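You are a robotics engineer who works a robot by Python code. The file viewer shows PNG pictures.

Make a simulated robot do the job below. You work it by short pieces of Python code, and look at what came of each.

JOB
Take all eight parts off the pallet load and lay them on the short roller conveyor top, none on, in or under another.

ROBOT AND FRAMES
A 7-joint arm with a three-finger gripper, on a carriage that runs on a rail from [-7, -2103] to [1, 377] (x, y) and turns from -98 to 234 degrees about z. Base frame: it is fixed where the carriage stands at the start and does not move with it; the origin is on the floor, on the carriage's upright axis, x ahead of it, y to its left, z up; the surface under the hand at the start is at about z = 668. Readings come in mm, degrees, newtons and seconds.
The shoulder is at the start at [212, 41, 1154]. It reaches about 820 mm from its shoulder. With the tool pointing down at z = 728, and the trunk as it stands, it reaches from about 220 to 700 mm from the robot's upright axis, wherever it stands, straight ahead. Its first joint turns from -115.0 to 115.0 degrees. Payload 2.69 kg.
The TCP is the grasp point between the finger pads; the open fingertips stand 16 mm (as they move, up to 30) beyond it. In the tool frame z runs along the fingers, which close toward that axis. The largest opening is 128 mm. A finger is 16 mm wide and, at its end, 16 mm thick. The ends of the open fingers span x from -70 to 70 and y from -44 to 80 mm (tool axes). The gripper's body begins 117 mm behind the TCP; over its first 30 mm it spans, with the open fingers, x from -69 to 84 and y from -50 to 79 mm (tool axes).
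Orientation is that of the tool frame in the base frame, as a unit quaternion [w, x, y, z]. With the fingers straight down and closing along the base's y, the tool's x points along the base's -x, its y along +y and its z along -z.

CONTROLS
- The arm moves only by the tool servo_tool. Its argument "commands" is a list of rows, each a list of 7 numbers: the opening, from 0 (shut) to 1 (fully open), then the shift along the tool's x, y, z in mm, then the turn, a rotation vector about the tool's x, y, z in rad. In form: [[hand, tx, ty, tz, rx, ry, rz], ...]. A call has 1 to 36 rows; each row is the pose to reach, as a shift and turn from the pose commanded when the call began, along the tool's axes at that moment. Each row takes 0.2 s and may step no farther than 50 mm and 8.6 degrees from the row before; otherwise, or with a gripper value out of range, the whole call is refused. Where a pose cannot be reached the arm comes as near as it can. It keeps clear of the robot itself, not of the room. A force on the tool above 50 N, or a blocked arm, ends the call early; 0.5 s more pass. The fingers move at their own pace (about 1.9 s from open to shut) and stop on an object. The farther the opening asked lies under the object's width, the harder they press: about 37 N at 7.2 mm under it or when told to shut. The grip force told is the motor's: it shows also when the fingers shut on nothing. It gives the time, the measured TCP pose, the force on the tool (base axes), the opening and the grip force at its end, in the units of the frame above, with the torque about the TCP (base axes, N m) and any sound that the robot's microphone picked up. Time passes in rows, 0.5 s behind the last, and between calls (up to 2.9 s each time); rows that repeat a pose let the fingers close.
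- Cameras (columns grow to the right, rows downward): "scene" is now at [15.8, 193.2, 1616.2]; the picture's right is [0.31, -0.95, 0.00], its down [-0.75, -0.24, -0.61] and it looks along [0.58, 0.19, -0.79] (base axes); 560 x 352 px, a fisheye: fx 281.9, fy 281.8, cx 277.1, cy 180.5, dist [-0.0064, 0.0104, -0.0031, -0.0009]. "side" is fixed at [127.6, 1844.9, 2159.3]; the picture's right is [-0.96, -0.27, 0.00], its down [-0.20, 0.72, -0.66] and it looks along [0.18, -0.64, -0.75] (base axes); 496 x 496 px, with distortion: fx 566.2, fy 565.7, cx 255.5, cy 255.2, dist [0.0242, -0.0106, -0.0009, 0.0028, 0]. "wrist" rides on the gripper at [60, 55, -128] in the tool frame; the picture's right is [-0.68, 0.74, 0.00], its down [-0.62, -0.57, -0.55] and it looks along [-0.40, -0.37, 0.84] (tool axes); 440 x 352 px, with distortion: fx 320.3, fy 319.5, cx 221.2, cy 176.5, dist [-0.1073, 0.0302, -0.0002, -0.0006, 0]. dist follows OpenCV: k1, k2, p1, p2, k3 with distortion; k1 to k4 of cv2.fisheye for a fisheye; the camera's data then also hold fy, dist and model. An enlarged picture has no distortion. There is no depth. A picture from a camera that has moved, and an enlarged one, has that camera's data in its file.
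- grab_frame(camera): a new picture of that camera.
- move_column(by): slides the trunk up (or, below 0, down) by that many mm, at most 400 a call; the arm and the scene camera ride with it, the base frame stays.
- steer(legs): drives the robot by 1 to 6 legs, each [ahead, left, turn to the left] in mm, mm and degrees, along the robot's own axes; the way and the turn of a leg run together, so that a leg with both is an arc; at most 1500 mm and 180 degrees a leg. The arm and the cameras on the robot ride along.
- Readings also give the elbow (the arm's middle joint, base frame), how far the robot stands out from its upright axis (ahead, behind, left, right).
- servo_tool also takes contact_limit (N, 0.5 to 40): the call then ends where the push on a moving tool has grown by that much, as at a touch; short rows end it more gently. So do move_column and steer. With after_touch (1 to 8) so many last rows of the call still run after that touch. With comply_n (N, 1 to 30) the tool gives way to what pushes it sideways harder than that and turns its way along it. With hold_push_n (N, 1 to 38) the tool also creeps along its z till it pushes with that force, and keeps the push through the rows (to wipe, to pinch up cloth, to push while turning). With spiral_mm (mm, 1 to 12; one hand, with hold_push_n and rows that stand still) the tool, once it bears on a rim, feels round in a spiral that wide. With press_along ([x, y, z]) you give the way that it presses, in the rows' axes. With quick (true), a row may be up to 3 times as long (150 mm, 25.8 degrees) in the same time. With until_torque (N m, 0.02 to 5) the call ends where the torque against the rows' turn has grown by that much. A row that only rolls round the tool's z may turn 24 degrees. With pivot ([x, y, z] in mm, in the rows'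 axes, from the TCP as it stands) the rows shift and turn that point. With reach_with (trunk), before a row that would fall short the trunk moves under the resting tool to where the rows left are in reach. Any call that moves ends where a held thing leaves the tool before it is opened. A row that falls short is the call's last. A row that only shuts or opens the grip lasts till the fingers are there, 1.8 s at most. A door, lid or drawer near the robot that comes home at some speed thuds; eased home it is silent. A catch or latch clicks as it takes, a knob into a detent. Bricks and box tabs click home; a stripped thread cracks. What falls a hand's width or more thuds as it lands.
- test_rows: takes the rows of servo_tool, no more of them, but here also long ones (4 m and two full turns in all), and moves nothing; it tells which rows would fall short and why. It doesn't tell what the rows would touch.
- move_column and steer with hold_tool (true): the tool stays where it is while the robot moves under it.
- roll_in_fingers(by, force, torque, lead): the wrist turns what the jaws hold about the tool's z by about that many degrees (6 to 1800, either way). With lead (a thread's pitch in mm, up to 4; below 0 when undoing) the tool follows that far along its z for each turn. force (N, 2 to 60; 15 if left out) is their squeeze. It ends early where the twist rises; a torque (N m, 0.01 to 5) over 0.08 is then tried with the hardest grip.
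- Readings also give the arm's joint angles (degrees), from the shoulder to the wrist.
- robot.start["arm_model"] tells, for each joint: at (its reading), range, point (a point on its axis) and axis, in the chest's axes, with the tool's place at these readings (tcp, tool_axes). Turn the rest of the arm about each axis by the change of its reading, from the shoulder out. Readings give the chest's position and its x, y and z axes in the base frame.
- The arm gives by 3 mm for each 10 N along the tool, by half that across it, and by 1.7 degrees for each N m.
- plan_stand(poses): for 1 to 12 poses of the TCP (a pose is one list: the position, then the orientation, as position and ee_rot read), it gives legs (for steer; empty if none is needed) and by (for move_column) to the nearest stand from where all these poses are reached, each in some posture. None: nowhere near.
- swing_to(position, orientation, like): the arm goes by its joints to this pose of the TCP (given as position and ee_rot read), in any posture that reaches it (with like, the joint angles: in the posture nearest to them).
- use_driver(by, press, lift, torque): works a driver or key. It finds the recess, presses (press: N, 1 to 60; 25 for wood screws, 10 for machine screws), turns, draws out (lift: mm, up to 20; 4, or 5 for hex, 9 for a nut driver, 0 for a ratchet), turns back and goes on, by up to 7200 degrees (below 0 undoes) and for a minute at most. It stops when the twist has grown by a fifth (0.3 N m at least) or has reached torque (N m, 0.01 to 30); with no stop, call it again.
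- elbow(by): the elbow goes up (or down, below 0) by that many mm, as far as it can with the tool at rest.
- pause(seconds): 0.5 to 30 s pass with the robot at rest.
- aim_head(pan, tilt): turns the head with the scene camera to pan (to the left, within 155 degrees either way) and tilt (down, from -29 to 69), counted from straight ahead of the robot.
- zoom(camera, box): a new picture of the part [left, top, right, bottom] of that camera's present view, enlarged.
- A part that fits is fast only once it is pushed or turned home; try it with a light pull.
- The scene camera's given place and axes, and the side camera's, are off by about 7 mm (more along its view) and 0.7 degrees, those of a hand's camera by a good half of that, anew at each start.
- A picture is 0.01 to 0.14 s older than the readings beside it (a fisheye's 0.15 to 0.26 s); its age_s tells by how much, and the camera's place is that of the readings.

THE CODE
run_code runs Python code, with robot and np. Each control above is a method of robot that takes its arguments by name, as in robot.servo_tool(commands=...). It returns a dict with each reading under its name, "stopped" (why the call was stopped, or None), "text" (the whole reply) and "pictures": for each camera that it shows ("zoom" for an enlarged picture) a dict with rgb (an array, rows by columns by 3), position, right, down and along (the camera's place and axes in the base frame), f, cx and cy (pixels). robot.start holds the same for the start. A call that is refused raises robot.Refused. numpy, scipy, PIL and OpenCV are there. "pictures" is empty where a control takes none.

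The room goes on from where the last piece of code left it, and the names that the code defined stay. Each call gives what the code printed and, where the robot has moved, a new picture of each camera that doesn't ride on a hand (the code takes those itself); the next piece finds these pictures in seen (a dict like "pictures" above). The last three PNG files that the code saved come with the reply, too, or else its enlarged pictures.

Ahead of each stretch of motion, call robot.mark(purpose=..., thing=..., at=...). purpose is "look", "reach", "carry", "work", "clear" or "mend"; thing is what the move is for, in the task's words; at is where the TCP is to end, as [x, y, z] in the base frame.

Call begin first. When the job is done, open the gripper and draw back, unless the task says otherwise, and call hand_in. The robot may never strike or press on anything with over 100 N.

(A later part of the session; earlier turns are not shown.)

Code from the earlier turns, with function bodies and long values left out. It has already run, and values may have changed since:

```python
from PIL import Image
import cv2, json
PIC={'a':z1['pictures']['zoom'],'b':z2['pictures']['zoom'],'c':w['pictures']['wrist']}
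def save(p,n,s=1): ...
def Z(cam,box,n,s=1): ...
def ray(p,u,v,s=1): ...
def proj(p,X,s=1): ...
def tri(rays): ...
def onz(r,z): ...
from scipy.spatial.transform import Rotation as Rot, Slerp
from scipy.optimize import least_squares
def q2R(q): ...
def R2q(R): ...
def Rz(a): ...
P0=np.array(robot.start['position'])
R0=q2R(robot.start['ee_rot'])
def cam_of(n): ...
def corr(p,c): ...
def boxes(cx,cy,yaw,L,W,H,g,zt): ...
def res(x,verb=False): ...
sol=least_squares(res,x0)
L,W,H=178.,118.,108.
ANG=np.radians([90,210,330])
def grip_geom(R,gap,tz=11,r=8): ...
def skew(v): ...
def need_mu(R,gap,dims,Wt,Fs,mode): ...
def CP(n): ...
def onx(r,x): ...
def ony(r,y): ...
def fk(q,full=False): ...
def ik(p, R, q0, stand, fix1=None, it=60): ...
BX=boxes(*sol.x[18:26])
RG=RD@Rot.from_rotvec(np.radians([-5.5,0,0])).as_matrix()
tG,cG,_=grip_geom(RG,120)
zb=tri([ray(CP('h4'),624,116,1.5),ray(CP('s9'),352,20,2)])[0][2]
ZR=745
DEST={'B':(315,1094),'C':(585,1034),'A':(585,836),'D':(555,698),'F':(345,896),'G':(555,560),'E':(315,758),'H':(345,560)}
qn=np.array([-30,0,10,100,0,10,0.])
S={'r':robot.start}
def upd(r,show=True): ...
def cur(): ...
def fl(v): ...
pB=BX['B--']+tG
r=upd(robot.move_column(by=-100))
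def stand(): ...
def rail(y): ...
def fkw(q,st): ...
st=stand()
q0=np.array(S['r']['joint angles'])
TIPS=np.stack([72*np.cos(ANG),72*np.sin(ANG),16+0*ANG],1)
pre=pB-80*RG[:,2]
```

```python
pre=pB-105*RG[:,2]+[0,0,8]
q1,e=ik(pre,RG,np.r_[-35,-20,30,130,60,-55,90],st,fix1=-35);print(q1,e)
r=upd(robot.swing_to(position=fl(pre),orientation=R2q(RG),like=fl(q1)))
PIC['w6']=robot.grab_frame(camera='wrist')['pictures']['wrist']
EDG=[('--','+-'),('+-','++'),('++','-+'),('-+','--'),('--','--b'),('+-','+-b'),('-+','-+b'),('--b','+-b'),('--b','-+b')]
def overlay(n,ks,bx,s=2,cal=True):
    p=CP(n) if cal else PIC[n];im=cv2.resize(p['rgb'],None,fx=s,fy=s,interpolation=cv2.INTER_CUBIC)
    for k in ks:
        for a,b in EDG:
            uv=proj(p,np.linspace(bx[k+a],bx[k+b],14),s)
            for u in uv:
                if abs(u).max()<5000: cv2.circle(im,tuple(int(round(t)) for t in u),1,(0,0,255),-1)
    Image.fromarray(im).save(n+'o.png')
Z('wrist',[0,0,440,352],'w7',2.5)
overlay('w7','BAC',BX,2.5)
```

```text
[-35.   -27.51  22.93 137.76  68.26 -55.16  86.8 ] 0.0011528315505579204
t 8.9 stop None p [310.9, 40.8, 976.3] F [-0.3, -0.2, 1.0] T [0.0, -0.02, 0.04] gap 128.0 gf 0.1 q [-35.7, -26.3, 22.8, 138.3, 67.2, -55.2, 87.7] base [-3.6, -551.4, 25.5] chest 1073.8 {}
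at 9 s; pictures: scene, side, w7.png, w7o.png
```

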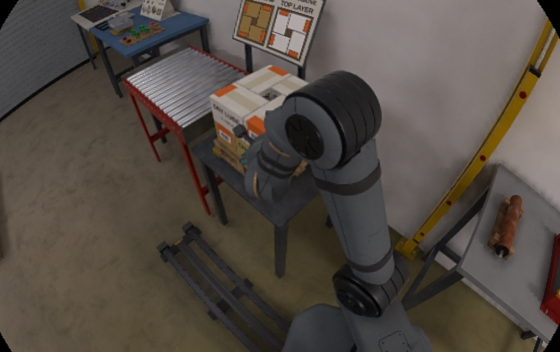

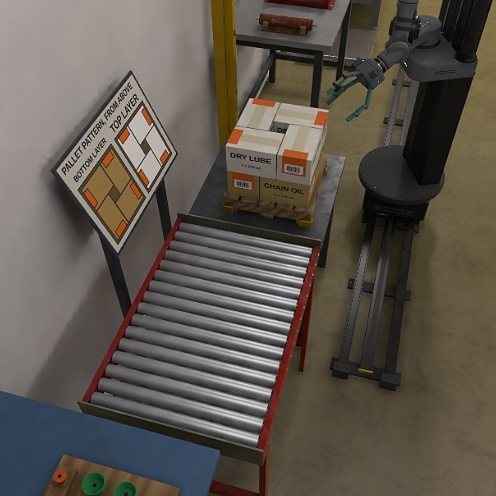

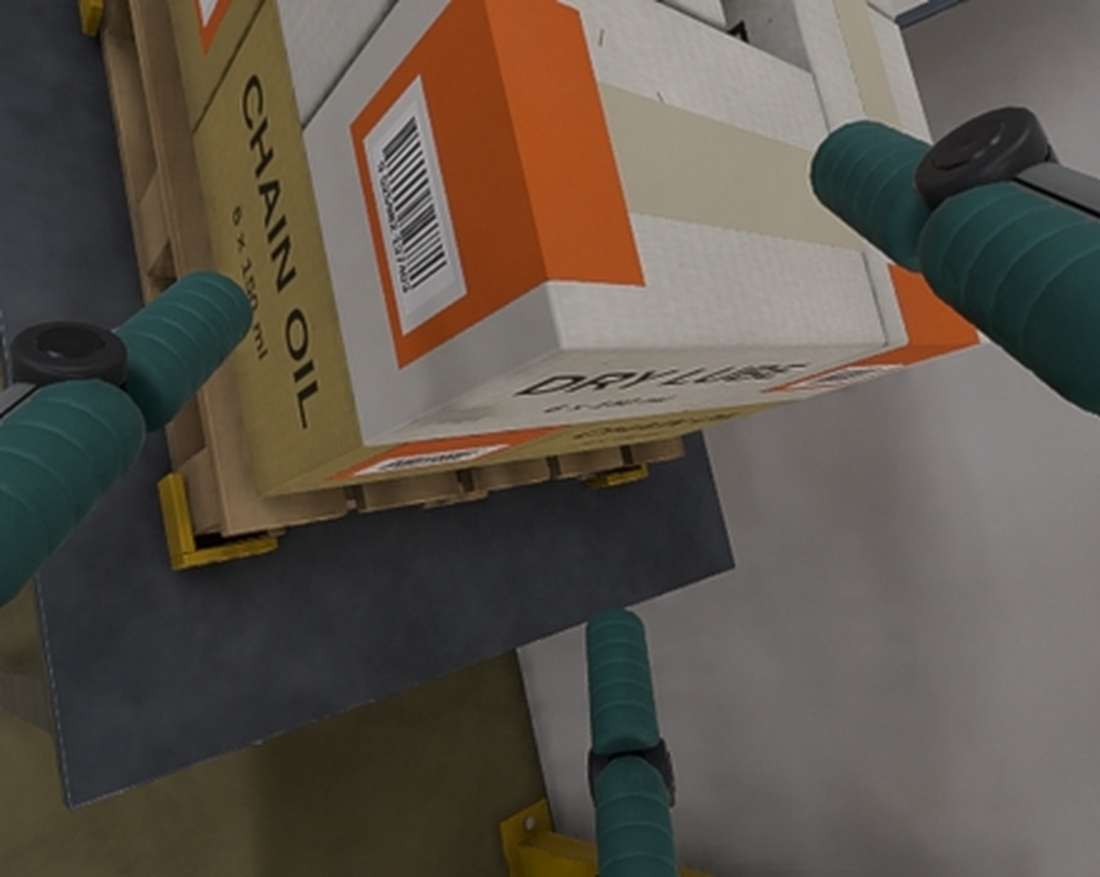

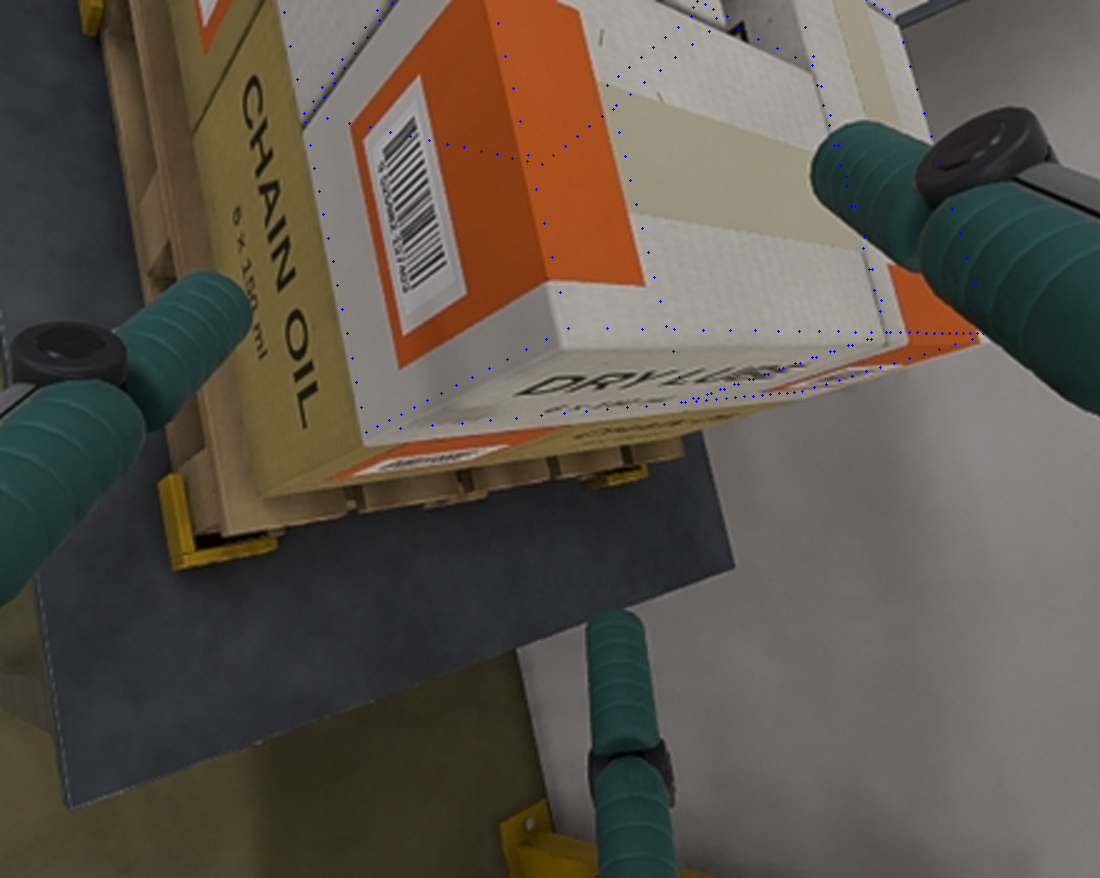

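```python
def fit(n,pts,key,s=2.5,bx=None):
    bx=bx or BX;p=CP(n);c=bx[key+'--']
    def rs(x):
        Rr=Rot.from_rotvec(np.radians(x[3:])).as_matrix()
        return np.r_[np.concatenate([(proj(p,Rr@(bx[k]-c)+c+x[:3],s)[0]-uv)/2 for k,uv in pts.items()]),x[3:5]/0.3,x[5]/3,x[:3]/15]
    o=least_squares(rs,np.zeros(6));print('offset',o.x,'res px',(2*o.fun[:-6]).round(1),'sd',np.sqrt(np.diag(np.linalg.inv(o.jac.T@o.jac))));return o.x
oB=fit('w7',{'B--':(558,350),'B--b':(364,446),'B-+b':(302,129),'B+-':(887,346),'B++':(812,73),'F--b':(264,497),'E--b':(193,131)},'B')
p=Z('side',[290,50,390,150],'s10',2)
P,R=cur();print(proj(CP('s10'),(TIPS-[0,0,3])@R.T+P,2),proj(CP('s10'),BX['B--'],2))
```

```text
offset [-2.51 -4.87 -1.67  0.24 -0.56  0.04] res px [ 2.5 -0.8 -1.2 -0.7  0.3  5.3 -0.1 -2.7  1.   0.6 -5.1 -1.2  0.8 -0.5] sd [0.64 0.42 0.67 0.15 0.15 0.18]
[[377.08 431.92]
 [377.72 530.69]
 [572.78 696.99]] [[384.74 591.97]]
at 9 s; pictures: s10.png
```

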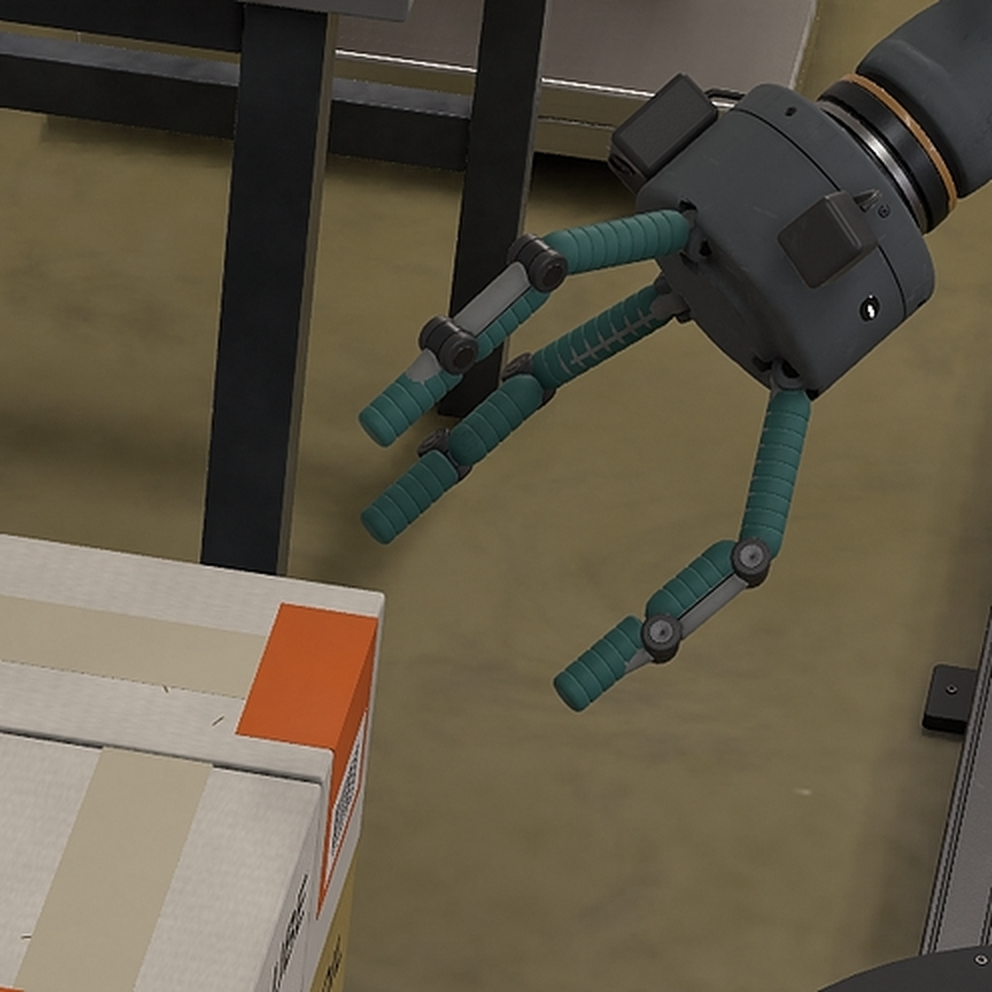

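```python
P1,R1=cur()
print(proj(CP('w7'),(TIPS-[0,0,3])@R1.T+P1,2.5),{a:b for a,b in PIC['w7'].items() if a!='rgb'})
print('cam in tool',R0.T@(PIC['w1']['position']-P0),R1.T@(PIC['w7']['position']-P1),R0.T@PIC['w1']['along']*100,R1.T@PIC['w7']['along']*100)
obs3={'w7':{'B--':(558,350),'B--b':(364,446),'B-+b':(302,129),'B+-':(887,346),'B++':(812,73),'F--b':(264,497),'E--b':(193,131)},
      'h5':{'A-+':(95,341),'A--':(337,510),'A--b':(354,670),'D++':(529,108),'D-+':(285,239),'D--':(441,337),'C-+':(533,287),'C+-':(960,332),'E-+b':(169,670),'F--b':(537,949),'B--b':(533,809)}}
SC={'w7':2.5,'h5':2}
tips1={(0,72):{'s10':(380,427)},(-62.4,-36):{'s10':(380,524)},(62.4,-36):{'s10':(574,692)}}
def res2(x,verb=False):
    r=list(res(x[:-6]));C=x[:18].reshape(3,6);bx=boxes(*x[18:26]);d=x[-6:];Rd=Rot.from_rotvec(np.radians(d[3:])).as_matrix()
    for n,o in obs3.items():
        cp=corr(PIC[n],C[cam_of(n)])
        for k,uv in o.items():
            X=Rd.T@(bx[k]-P1-d[:3])+P1
            oo,dd=ray(cp,*uv,SC[n]);e=X-oo-dd*((X-oo)@dd);r.extend(e/(0.7 if n=='w7' else 2.))
            if verb:print(n,k,e)
    cp=corr(PIC['s10'],C[0])
    for k,o in tips1.items():
        X=P1+d[:3]+Rd@R1@[k[0],k[1],13];oo,dd=ray(cp,*o['s10'],2);e=X-oo-dd*((X-oo)@dd);r.extend(e/.8)
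        if verb:print(k,e)
    r.extend(d/[3,3,1.5,.3,.3,.3]);return np.array(r)
sol2=least_squares(res2,np.r_[sol.x,np.zeros(6)]);res2(sol2.x,True);print(sol2.x[:18].reshape(3,6),sol2.x[18:26],sol2.x[26:-6].reshape(-1,3),sol2.x[-6:],sol.cost,sol2.cost)
```

```text
[[841.52 166.51]
 [609.26 625.21]
 [210.21 307.  ]] {'position': array([ 210. ,   23.3, 1088.2]), 'right': array([ 0.74, -0.22,  0.64]), 'down': array([-0.1 , -0.97, -0.22]), 'along': array([ 0.67,  0.1 , -0.74]), 'f': 295.2, 'cx': 220.8, 'cy': 175.7, 'age_s': 0.03}
cam in tool [  60.1    54.55 -127.19] [  59.53   55.38 -128.05] [-40.44 -37.41  83.47] [-40.52 -37.12  83.55]
w7 B-- [0.84 0.2  0.87]
w7 B--b [0.28 0.57 0.24]
w7 B-+b [ 0.74 -1.48 -0.62]
w7 B+- [-0.2   1.42 -0.06]
w7 B++ [ 0.04 -0.23 -0.2 ]
w7 F--b [-1.4   1.23 -0.37]
w7 E--b [ 0.86 -0.08  0.26]
h5 A-+ [-1.08 -0.19 -1.03]
h5 A-- [-0.41 -0.1  -0.4 ]
h5 A--b [-1.67 -4.66 -4.88]
h5 D++ [-0.68  0.61 -0.08]
h5 D-+ [-0.82  0.12 -0.63]
h5 D-- [ 0.22 -0.24 -0.05]
h5 C-+ [-0.33 -0.15 -0.51]
h5 C+- [-0.48 -0.55 -1.02]
h5 E-+b [2.08 1.25 2.25]
h5 F--b [-0.8  -0.98 -0.95]
h5 B--b [-0.85 -1.03 -1.17]
(0, 72) [ 0.72  0.46 -0.57]
(-62.4, -36) [ 0.14  0.5  -0.73]
(62.4, -36) [-0.08  0.15 -0.22]
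[[ 4.07  0.62 -1.41 -0.08  0.16  0.52]
 [-8.26 -4.61 -6.32 -0.25 -0.27 -0.34]
 [ 0.08 -0.88  3.55  0.2  -0.07  0.14]] [487.08 214.71  -0.25 178.21 118.39 108.84   3.57 960.04] [[ 260.66  525.42  759.7 ]
 [ 263.97 1278.49  758.27]
 [ 781.77 1278.36  756.88]
 [ 356.52 1341.32  847.14]
 [ 269.93  571.96  -35.36]
 [ 831.14  855.77  876.16]] [-0.39  1.02  1.21 -0.16  0.22  0.03] 29.64051336424047 62.48592937373263
at 9 s; pictures: none, as the robot has not moved
```

```python
CAL=sol2.x[:18].reshape(3,6);BX=boxes(*sol2.x[18:26])
def path(wps,R1=None,hand=1.0,v=200,acc=400,rad=50,P=None,R=None):
    if P is None:P,R=cur()
    R1=R if R1 is None else R1
    pts=[P]+[np.array(w,float) for w in wps];out=[pts[0]]
    for i in range(1,len(pts)-1):
        a,b,c=pts[i-1:i+2];ri=rad[i-1] if isinstance(rad,(list,tuple)) else rad
        la,lc=np.linalg.norm(a-b),np.linalg.norm(c-b)
        s=b+(a-b)/la*min(ri,la*(.999 if i==1 else .5));e=b+(c-b)/lc*min(ri,lc*(.999 if i==len(pts)-2 else .5))
        out+=[(1-t)**2*s+2*t*(1-t)*b+t*t*e for t in np.linspace(0,1,15)]
    out=np.array(out+[pts[-1]]);d=np.r_[0,np.cumsum(np.linalg.norm(np.diff(out,axis=0),axis=1))];D=max(d[-1],1e-6)
    rv=Rot.from_matrix(R.T@R1).as_rotvec()
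    vp=min(v,(D*acc)**.5);ta=vp/acc;T=D/vp+ta;n=max(1,int(np.ceil(T/.2)),int(np.ceil(np.degrees(np.linalg.norm(rv))/4)))
    rows=[]
    for t in np.linspace(0,T,n+1)[1:]:
        s=.5*acc*t*t if t<ta else (D-.5*acc*(T-t)**2 if t>T-ta else vp*(t-ta/2))
        X=np.array([np.interp(s,d,out[:,k]) for k in range(3)])
        rows.append([float(hand)]+[float(a) for a in R.T@(X-P)]+[float(a) for a in rv*s/D])
    return rows
def go(rows,**k): return upd(robot.servo_tool(commands=rows,**k))
RB=Rz(-0.3)@RG
pB=np.array([336,64,959.3])+Rz(-0.3)@tG
robot.mark(purpose='reach',thing='first carton of the top layer',at=fl(pB))
r=go(path([pB-14*RB[:,2]],RB,v=120,acc=300))
Z('wrist',[0,0,440,352],'w8',2.5);overlay('w8','B',BX,2.5)
```

```text
t 10.7 stop None p [365.7, 94.1, 921.2] F [0.9, 0.0, -0.1] T [-0.01, -0.03, -0.01] gap 128.0 gf 0.1 q [-31.4, -23.3, 40.2, 121.8, 58.4, -53.9, 89.8] base [-3.6, -551.4, 25.5] chest 1073.8 {}
at 11 s; pictures: scene, side, w8.png, w8o.png
```

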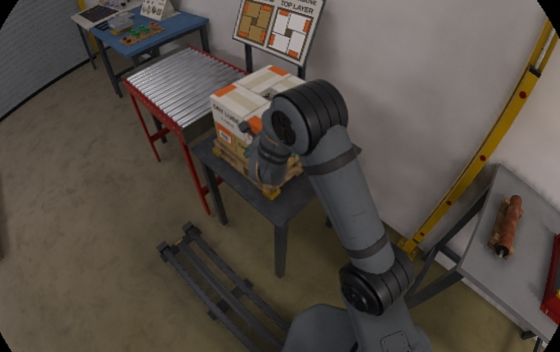

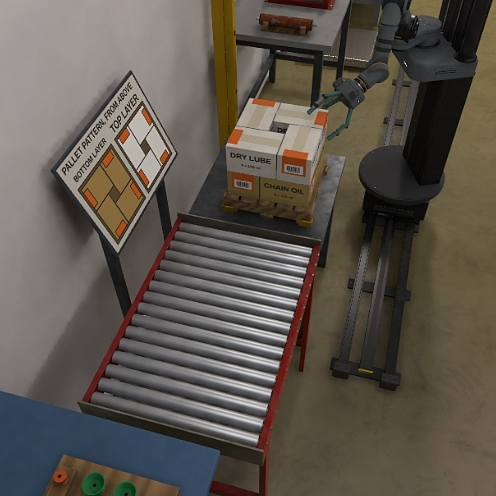

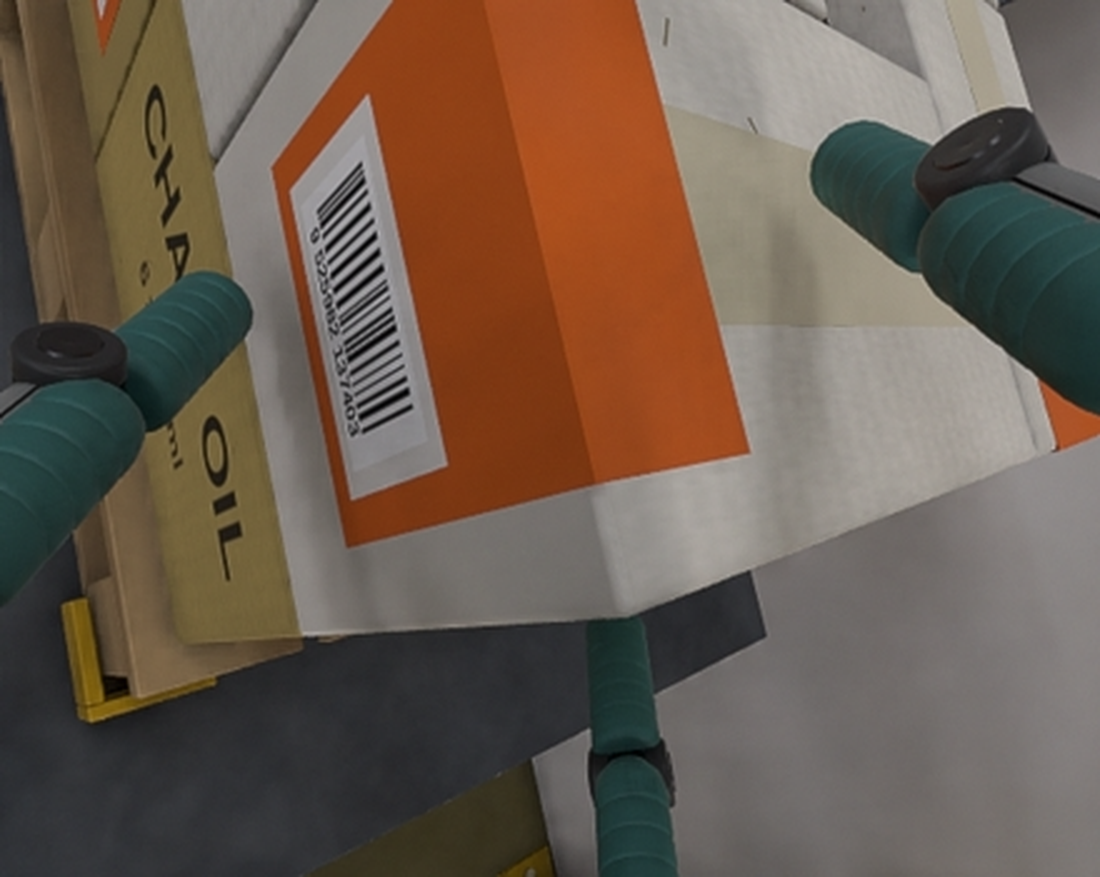

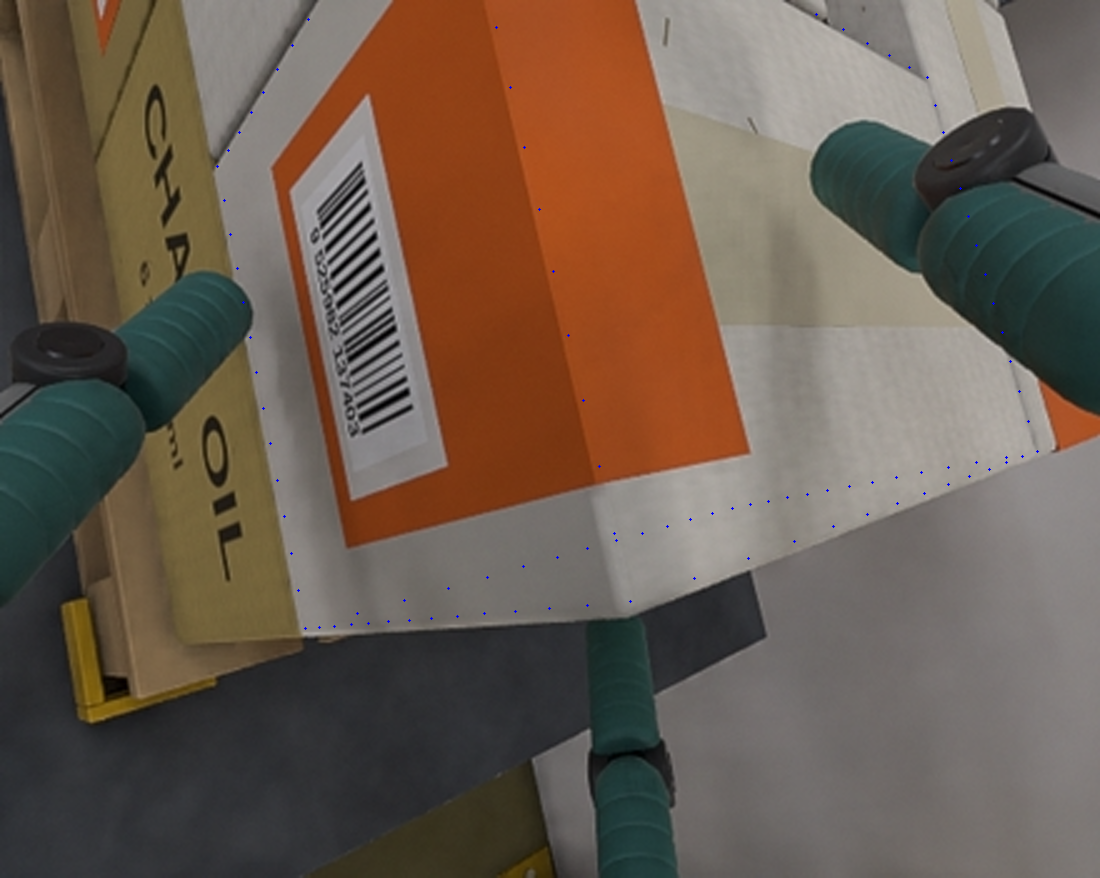

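```python
pB=np.array([336.3,63.6,959.2])+Rz(-0.3)@tG
r=go(path([pB],RB,v=24,acc=200),contact_limit=5)
def hold(h,n=2): return [[float(h),0,0,0,0,0,0]]*n
if not r['stopped']:
    r=go(hold(108/128,2));print(r['text'])
Z('wrist',[0,0,440,352],'w9',2.5);overlay('w9','B',BX,2.5)
Z('side',[270,70,370,170],'s11',2)
```

```text
t 11.9 stop None p [376.8, 102.5, 914.8] F [-1.1, 1.4, 0.1] T [0.03, 0.07, 0.01] gap 128.0 gf 0.1 q [-30.8, -22.6, 42.4, 118.8, 57.0, -52.9, 89.3] base [-3.6, -551.4, 25.5] chest 1073.8 {}
t 12.8 stop None p [373.6, 102.4, 914.2] F [-3.3, -0.5, 0.9] T [-0.18, 0.19, 0.05] gap 121.6 gf 36.3 q [-30.8, -22.6, 42.0, 118.9, 57.0, -52.3, 88.9] base [-3.6, -551.4, 25.5] chest 1075.0 {}
t: 12.8
position: [373.6, 102.4, 914.2]
ee_rot: [0.192, 0.332, 0.8, 0.461]
force: [-3.3, -0.5, 0.9]
mean force: [-3.18, -0.55, 0.68]
wrist_torque: [-0.18, 0.19, 0.05]
finger_gap: 121.6
gripper_force: 36.3
joint angles: [-30.8, -22.6, 42.0, 118.9, 57.0, -52.3, 88.9]
elbow: [179.4, -175.7, 1265.5]
joints allow a turn about the tool's z of: [180.0, -260.0]
trunk travel left (down, up): [-691.0, 299.0]
robot x, y, heading: [-3.6, -551.4, 25.5]
stands out: [672.0, 874.0, 1075.0, 1646.0]
chest position: [-2.6, -548.3, 1075.0]
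chest axes: [[0.9032, 0.4293, 0.0006], [-0.4293, 0.9032, 0.0], [-0.0005, -0.0003, 1.0]]
head pan, tilt: [17.9, 52.4]
at 13 s; pictures: scene, side, w9.png, w9o.png, s11.png
```

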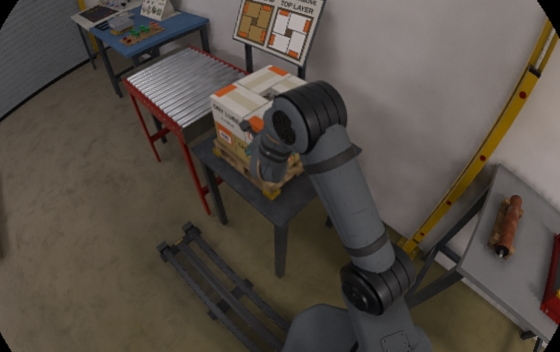

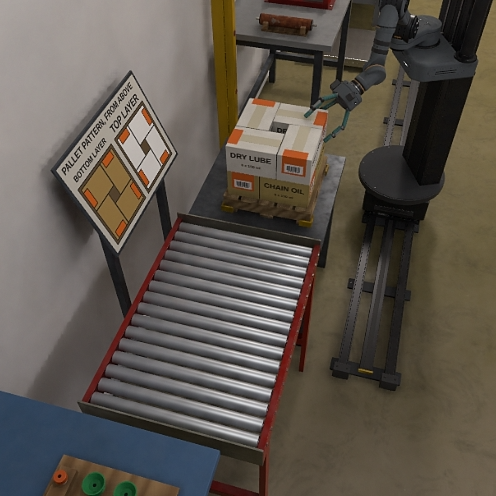

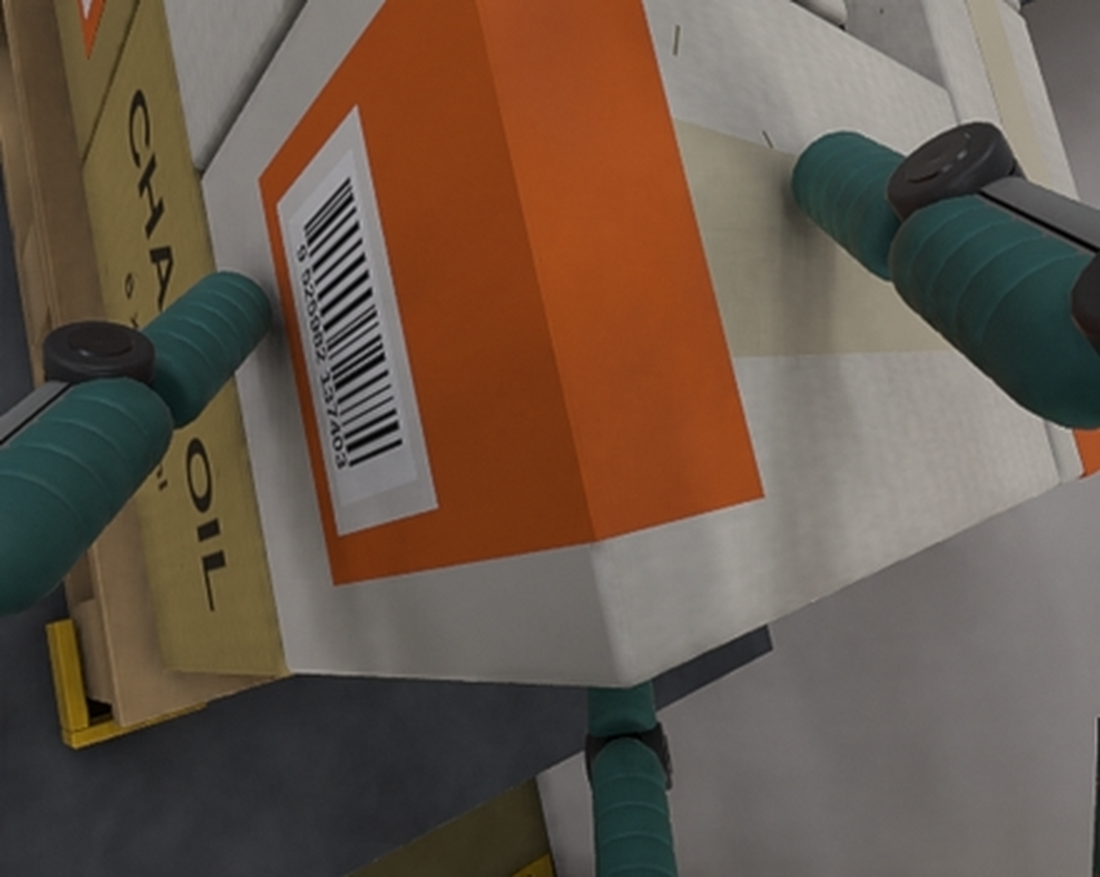

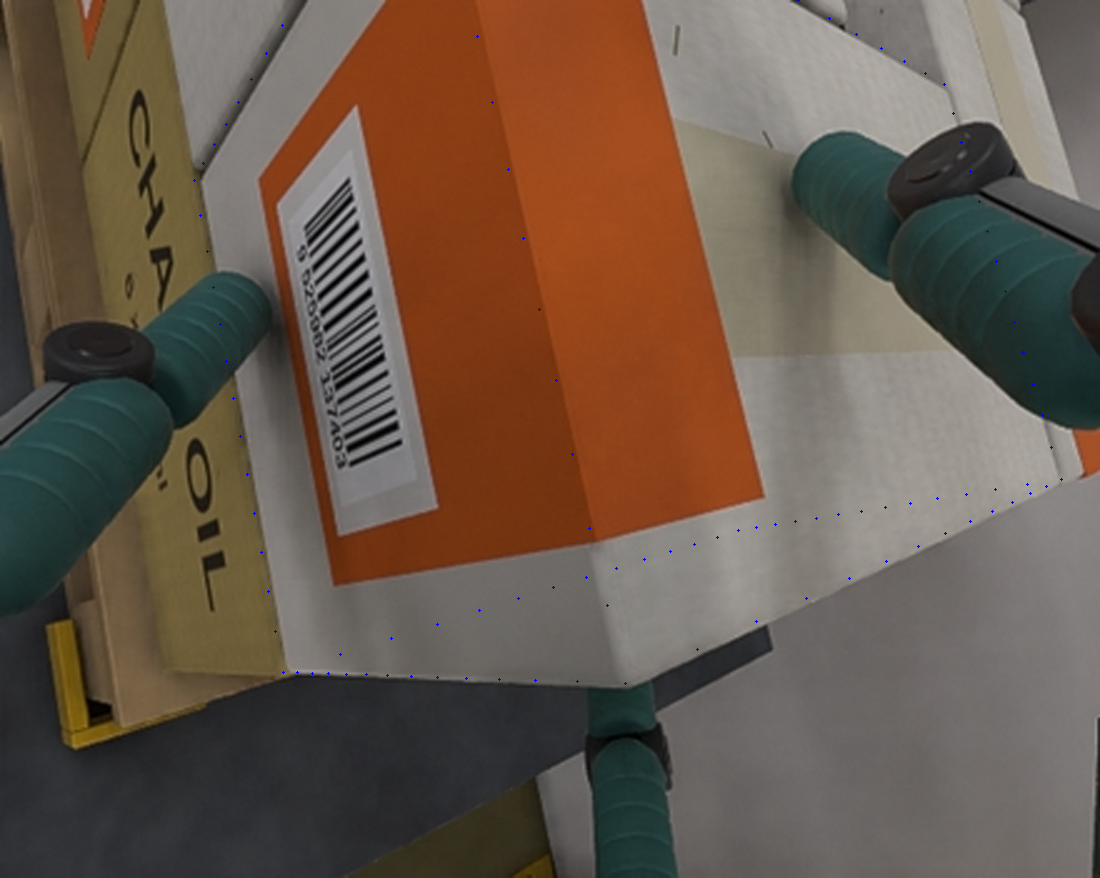

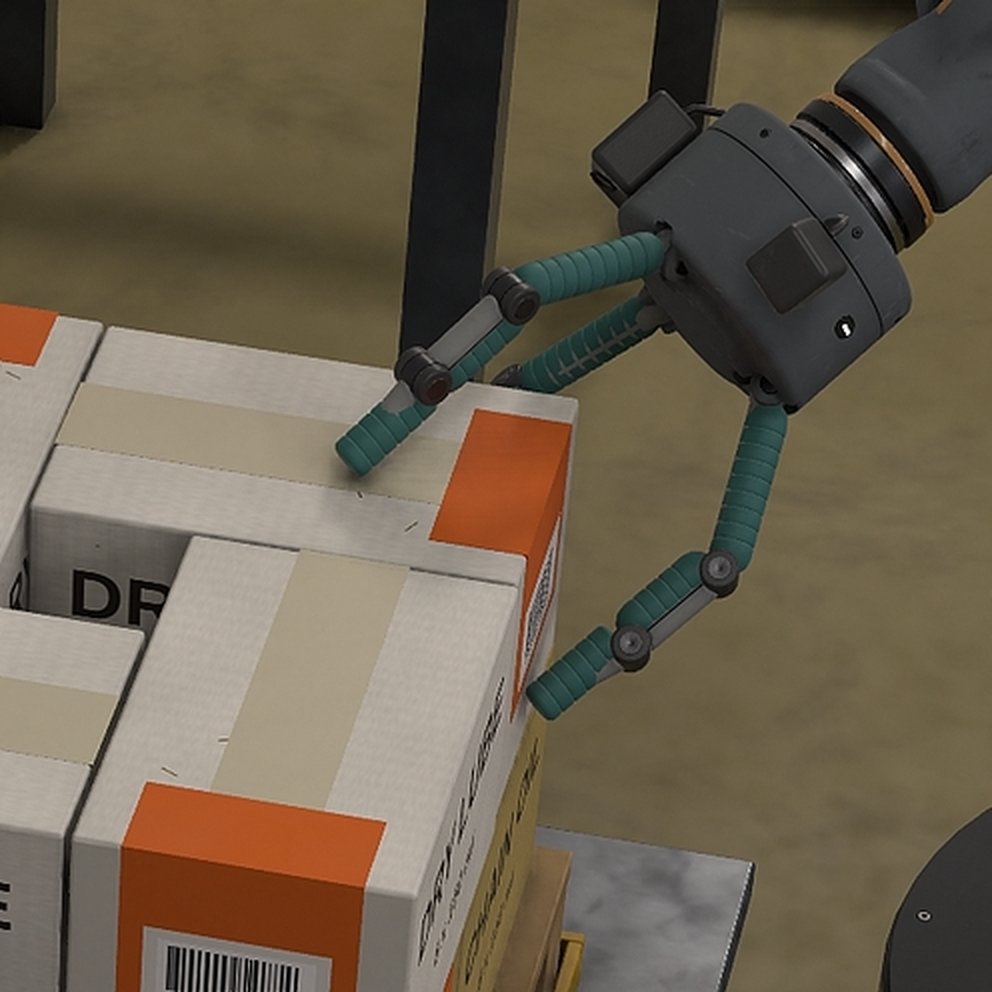

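```python
HG=104/128
ZR=741
dB=np.r_[DEST['B'],ZR+H]+tG
robot.mark(purpose='carry',thing='first carton of the top layer',at=fl(dB))
P,R=cur()
r=go(path([P+[-3,-3,15]],hand=HG,v=30,acc=100));print(r['text'])
Z('wrist',[0,0,440,352],'w10',2.5)
Z('side',[270,70,370,170],'s12',2)
```

```text
t 14.4 stop None p [370.5, 97.5, 927.3] F [-5.5, -5.5, -6.9] T [-0.16, 0.22, -0.01] gap 105.6 gf 7.2 q [-31.4, -22.1, 38.8, 120.3, 58.4, -49.8, 85.7] base [-3.6, -551.4, 25.5] chest 1075.0 {}
t: 14.4
position: [370.5, 97.5, 927.3]
ee_rot: [0.19, 0.336, 0.803, 0.454]
force: [-5.5, -5.5, -6.9]
wrist_torque: [-0.16, 0.22, -0.01]
finger_gap: 105.6
gripper_force: 7.2
joint angles: [-31.4, -22.1, 38.8, 120.3, 58.4, -49.8, 85.7]
elbow: [179.3, -185.7, 1277.0]
joints allow a turn about the tool's z of: [180.0, -260.0]
trunk travel left (down, up): [-691.0, 299.0]
robot x, y, heading: [-3.6, -551.4, 25.5]
stands out: [667.0, 873.0, 1075.0, 1646.0]
chest position: [-2.4, -548.0, 1075.0]
chest axes: [[0.9032, 0.4293, 0.0003], [-0.4293, 0.9032, -0.0002], [-0.0004, 0.0, 1.0]]
head pan, tilt: [17.9, 52.4]
at 14 s; pictures: scene, side, w10.png, s12.png
```

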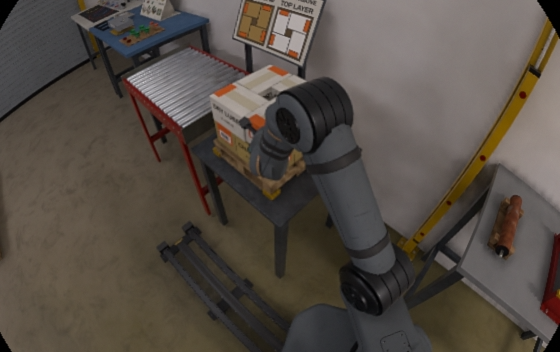

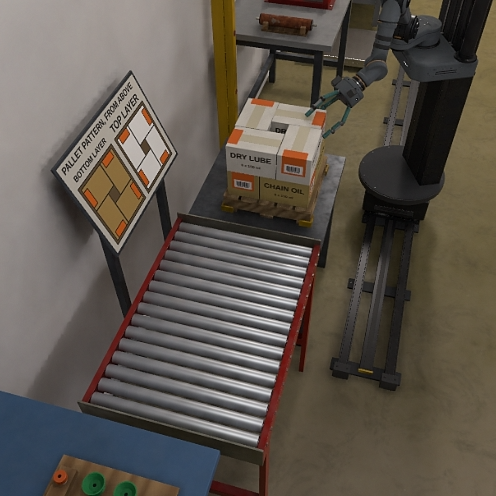

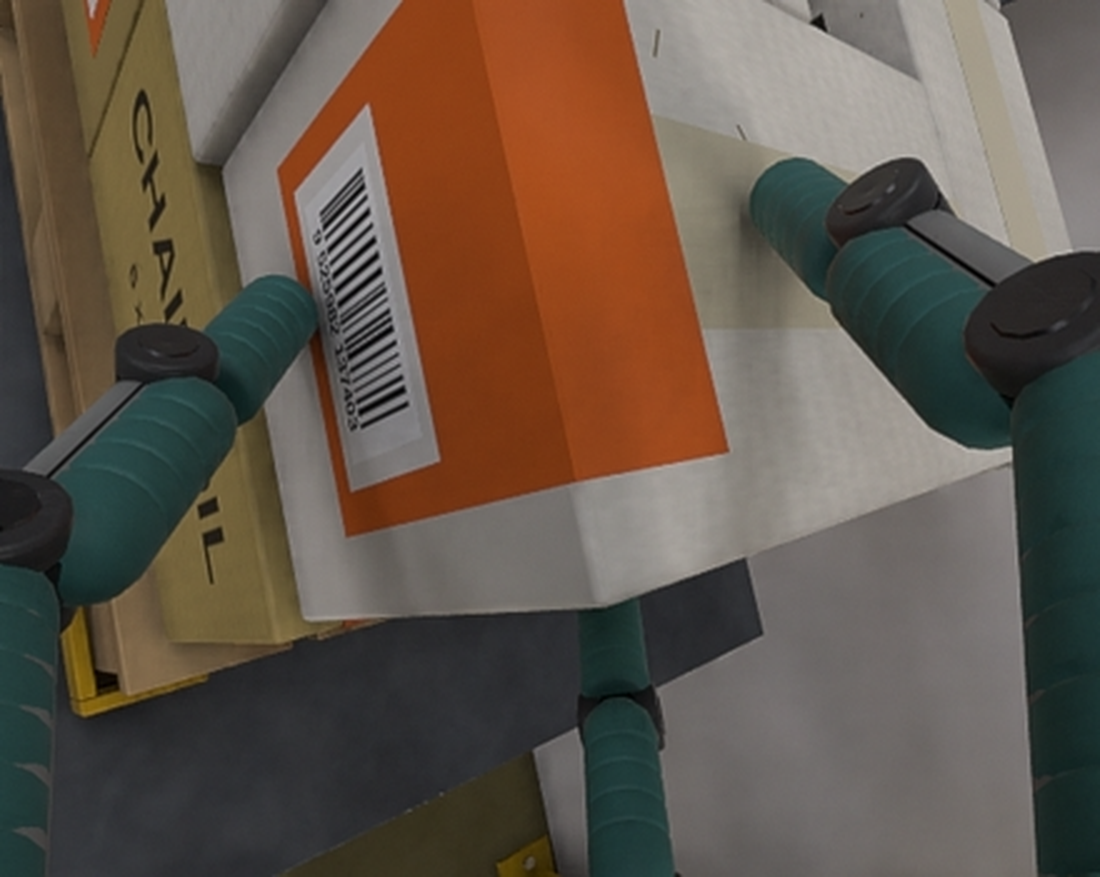

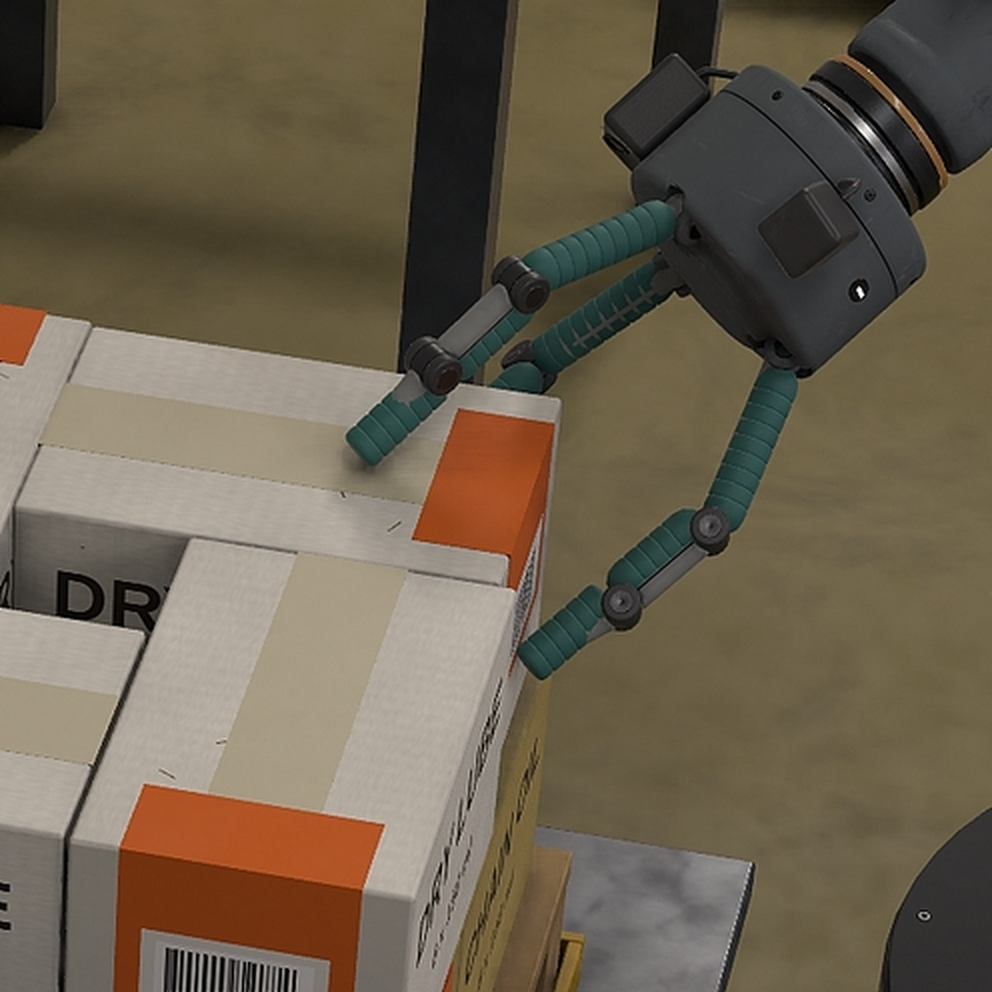

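```python
overlay('w10','BF',BX,2.5)
Z('side',[222,90,332,200],'s13',2);overlay('s13','ABCD',BX,2)
Z('wrist',[40,0,180,112],'w11',2)
```

```text
at 14 s; pictures: s13.png, s13o.png, w11.png
```

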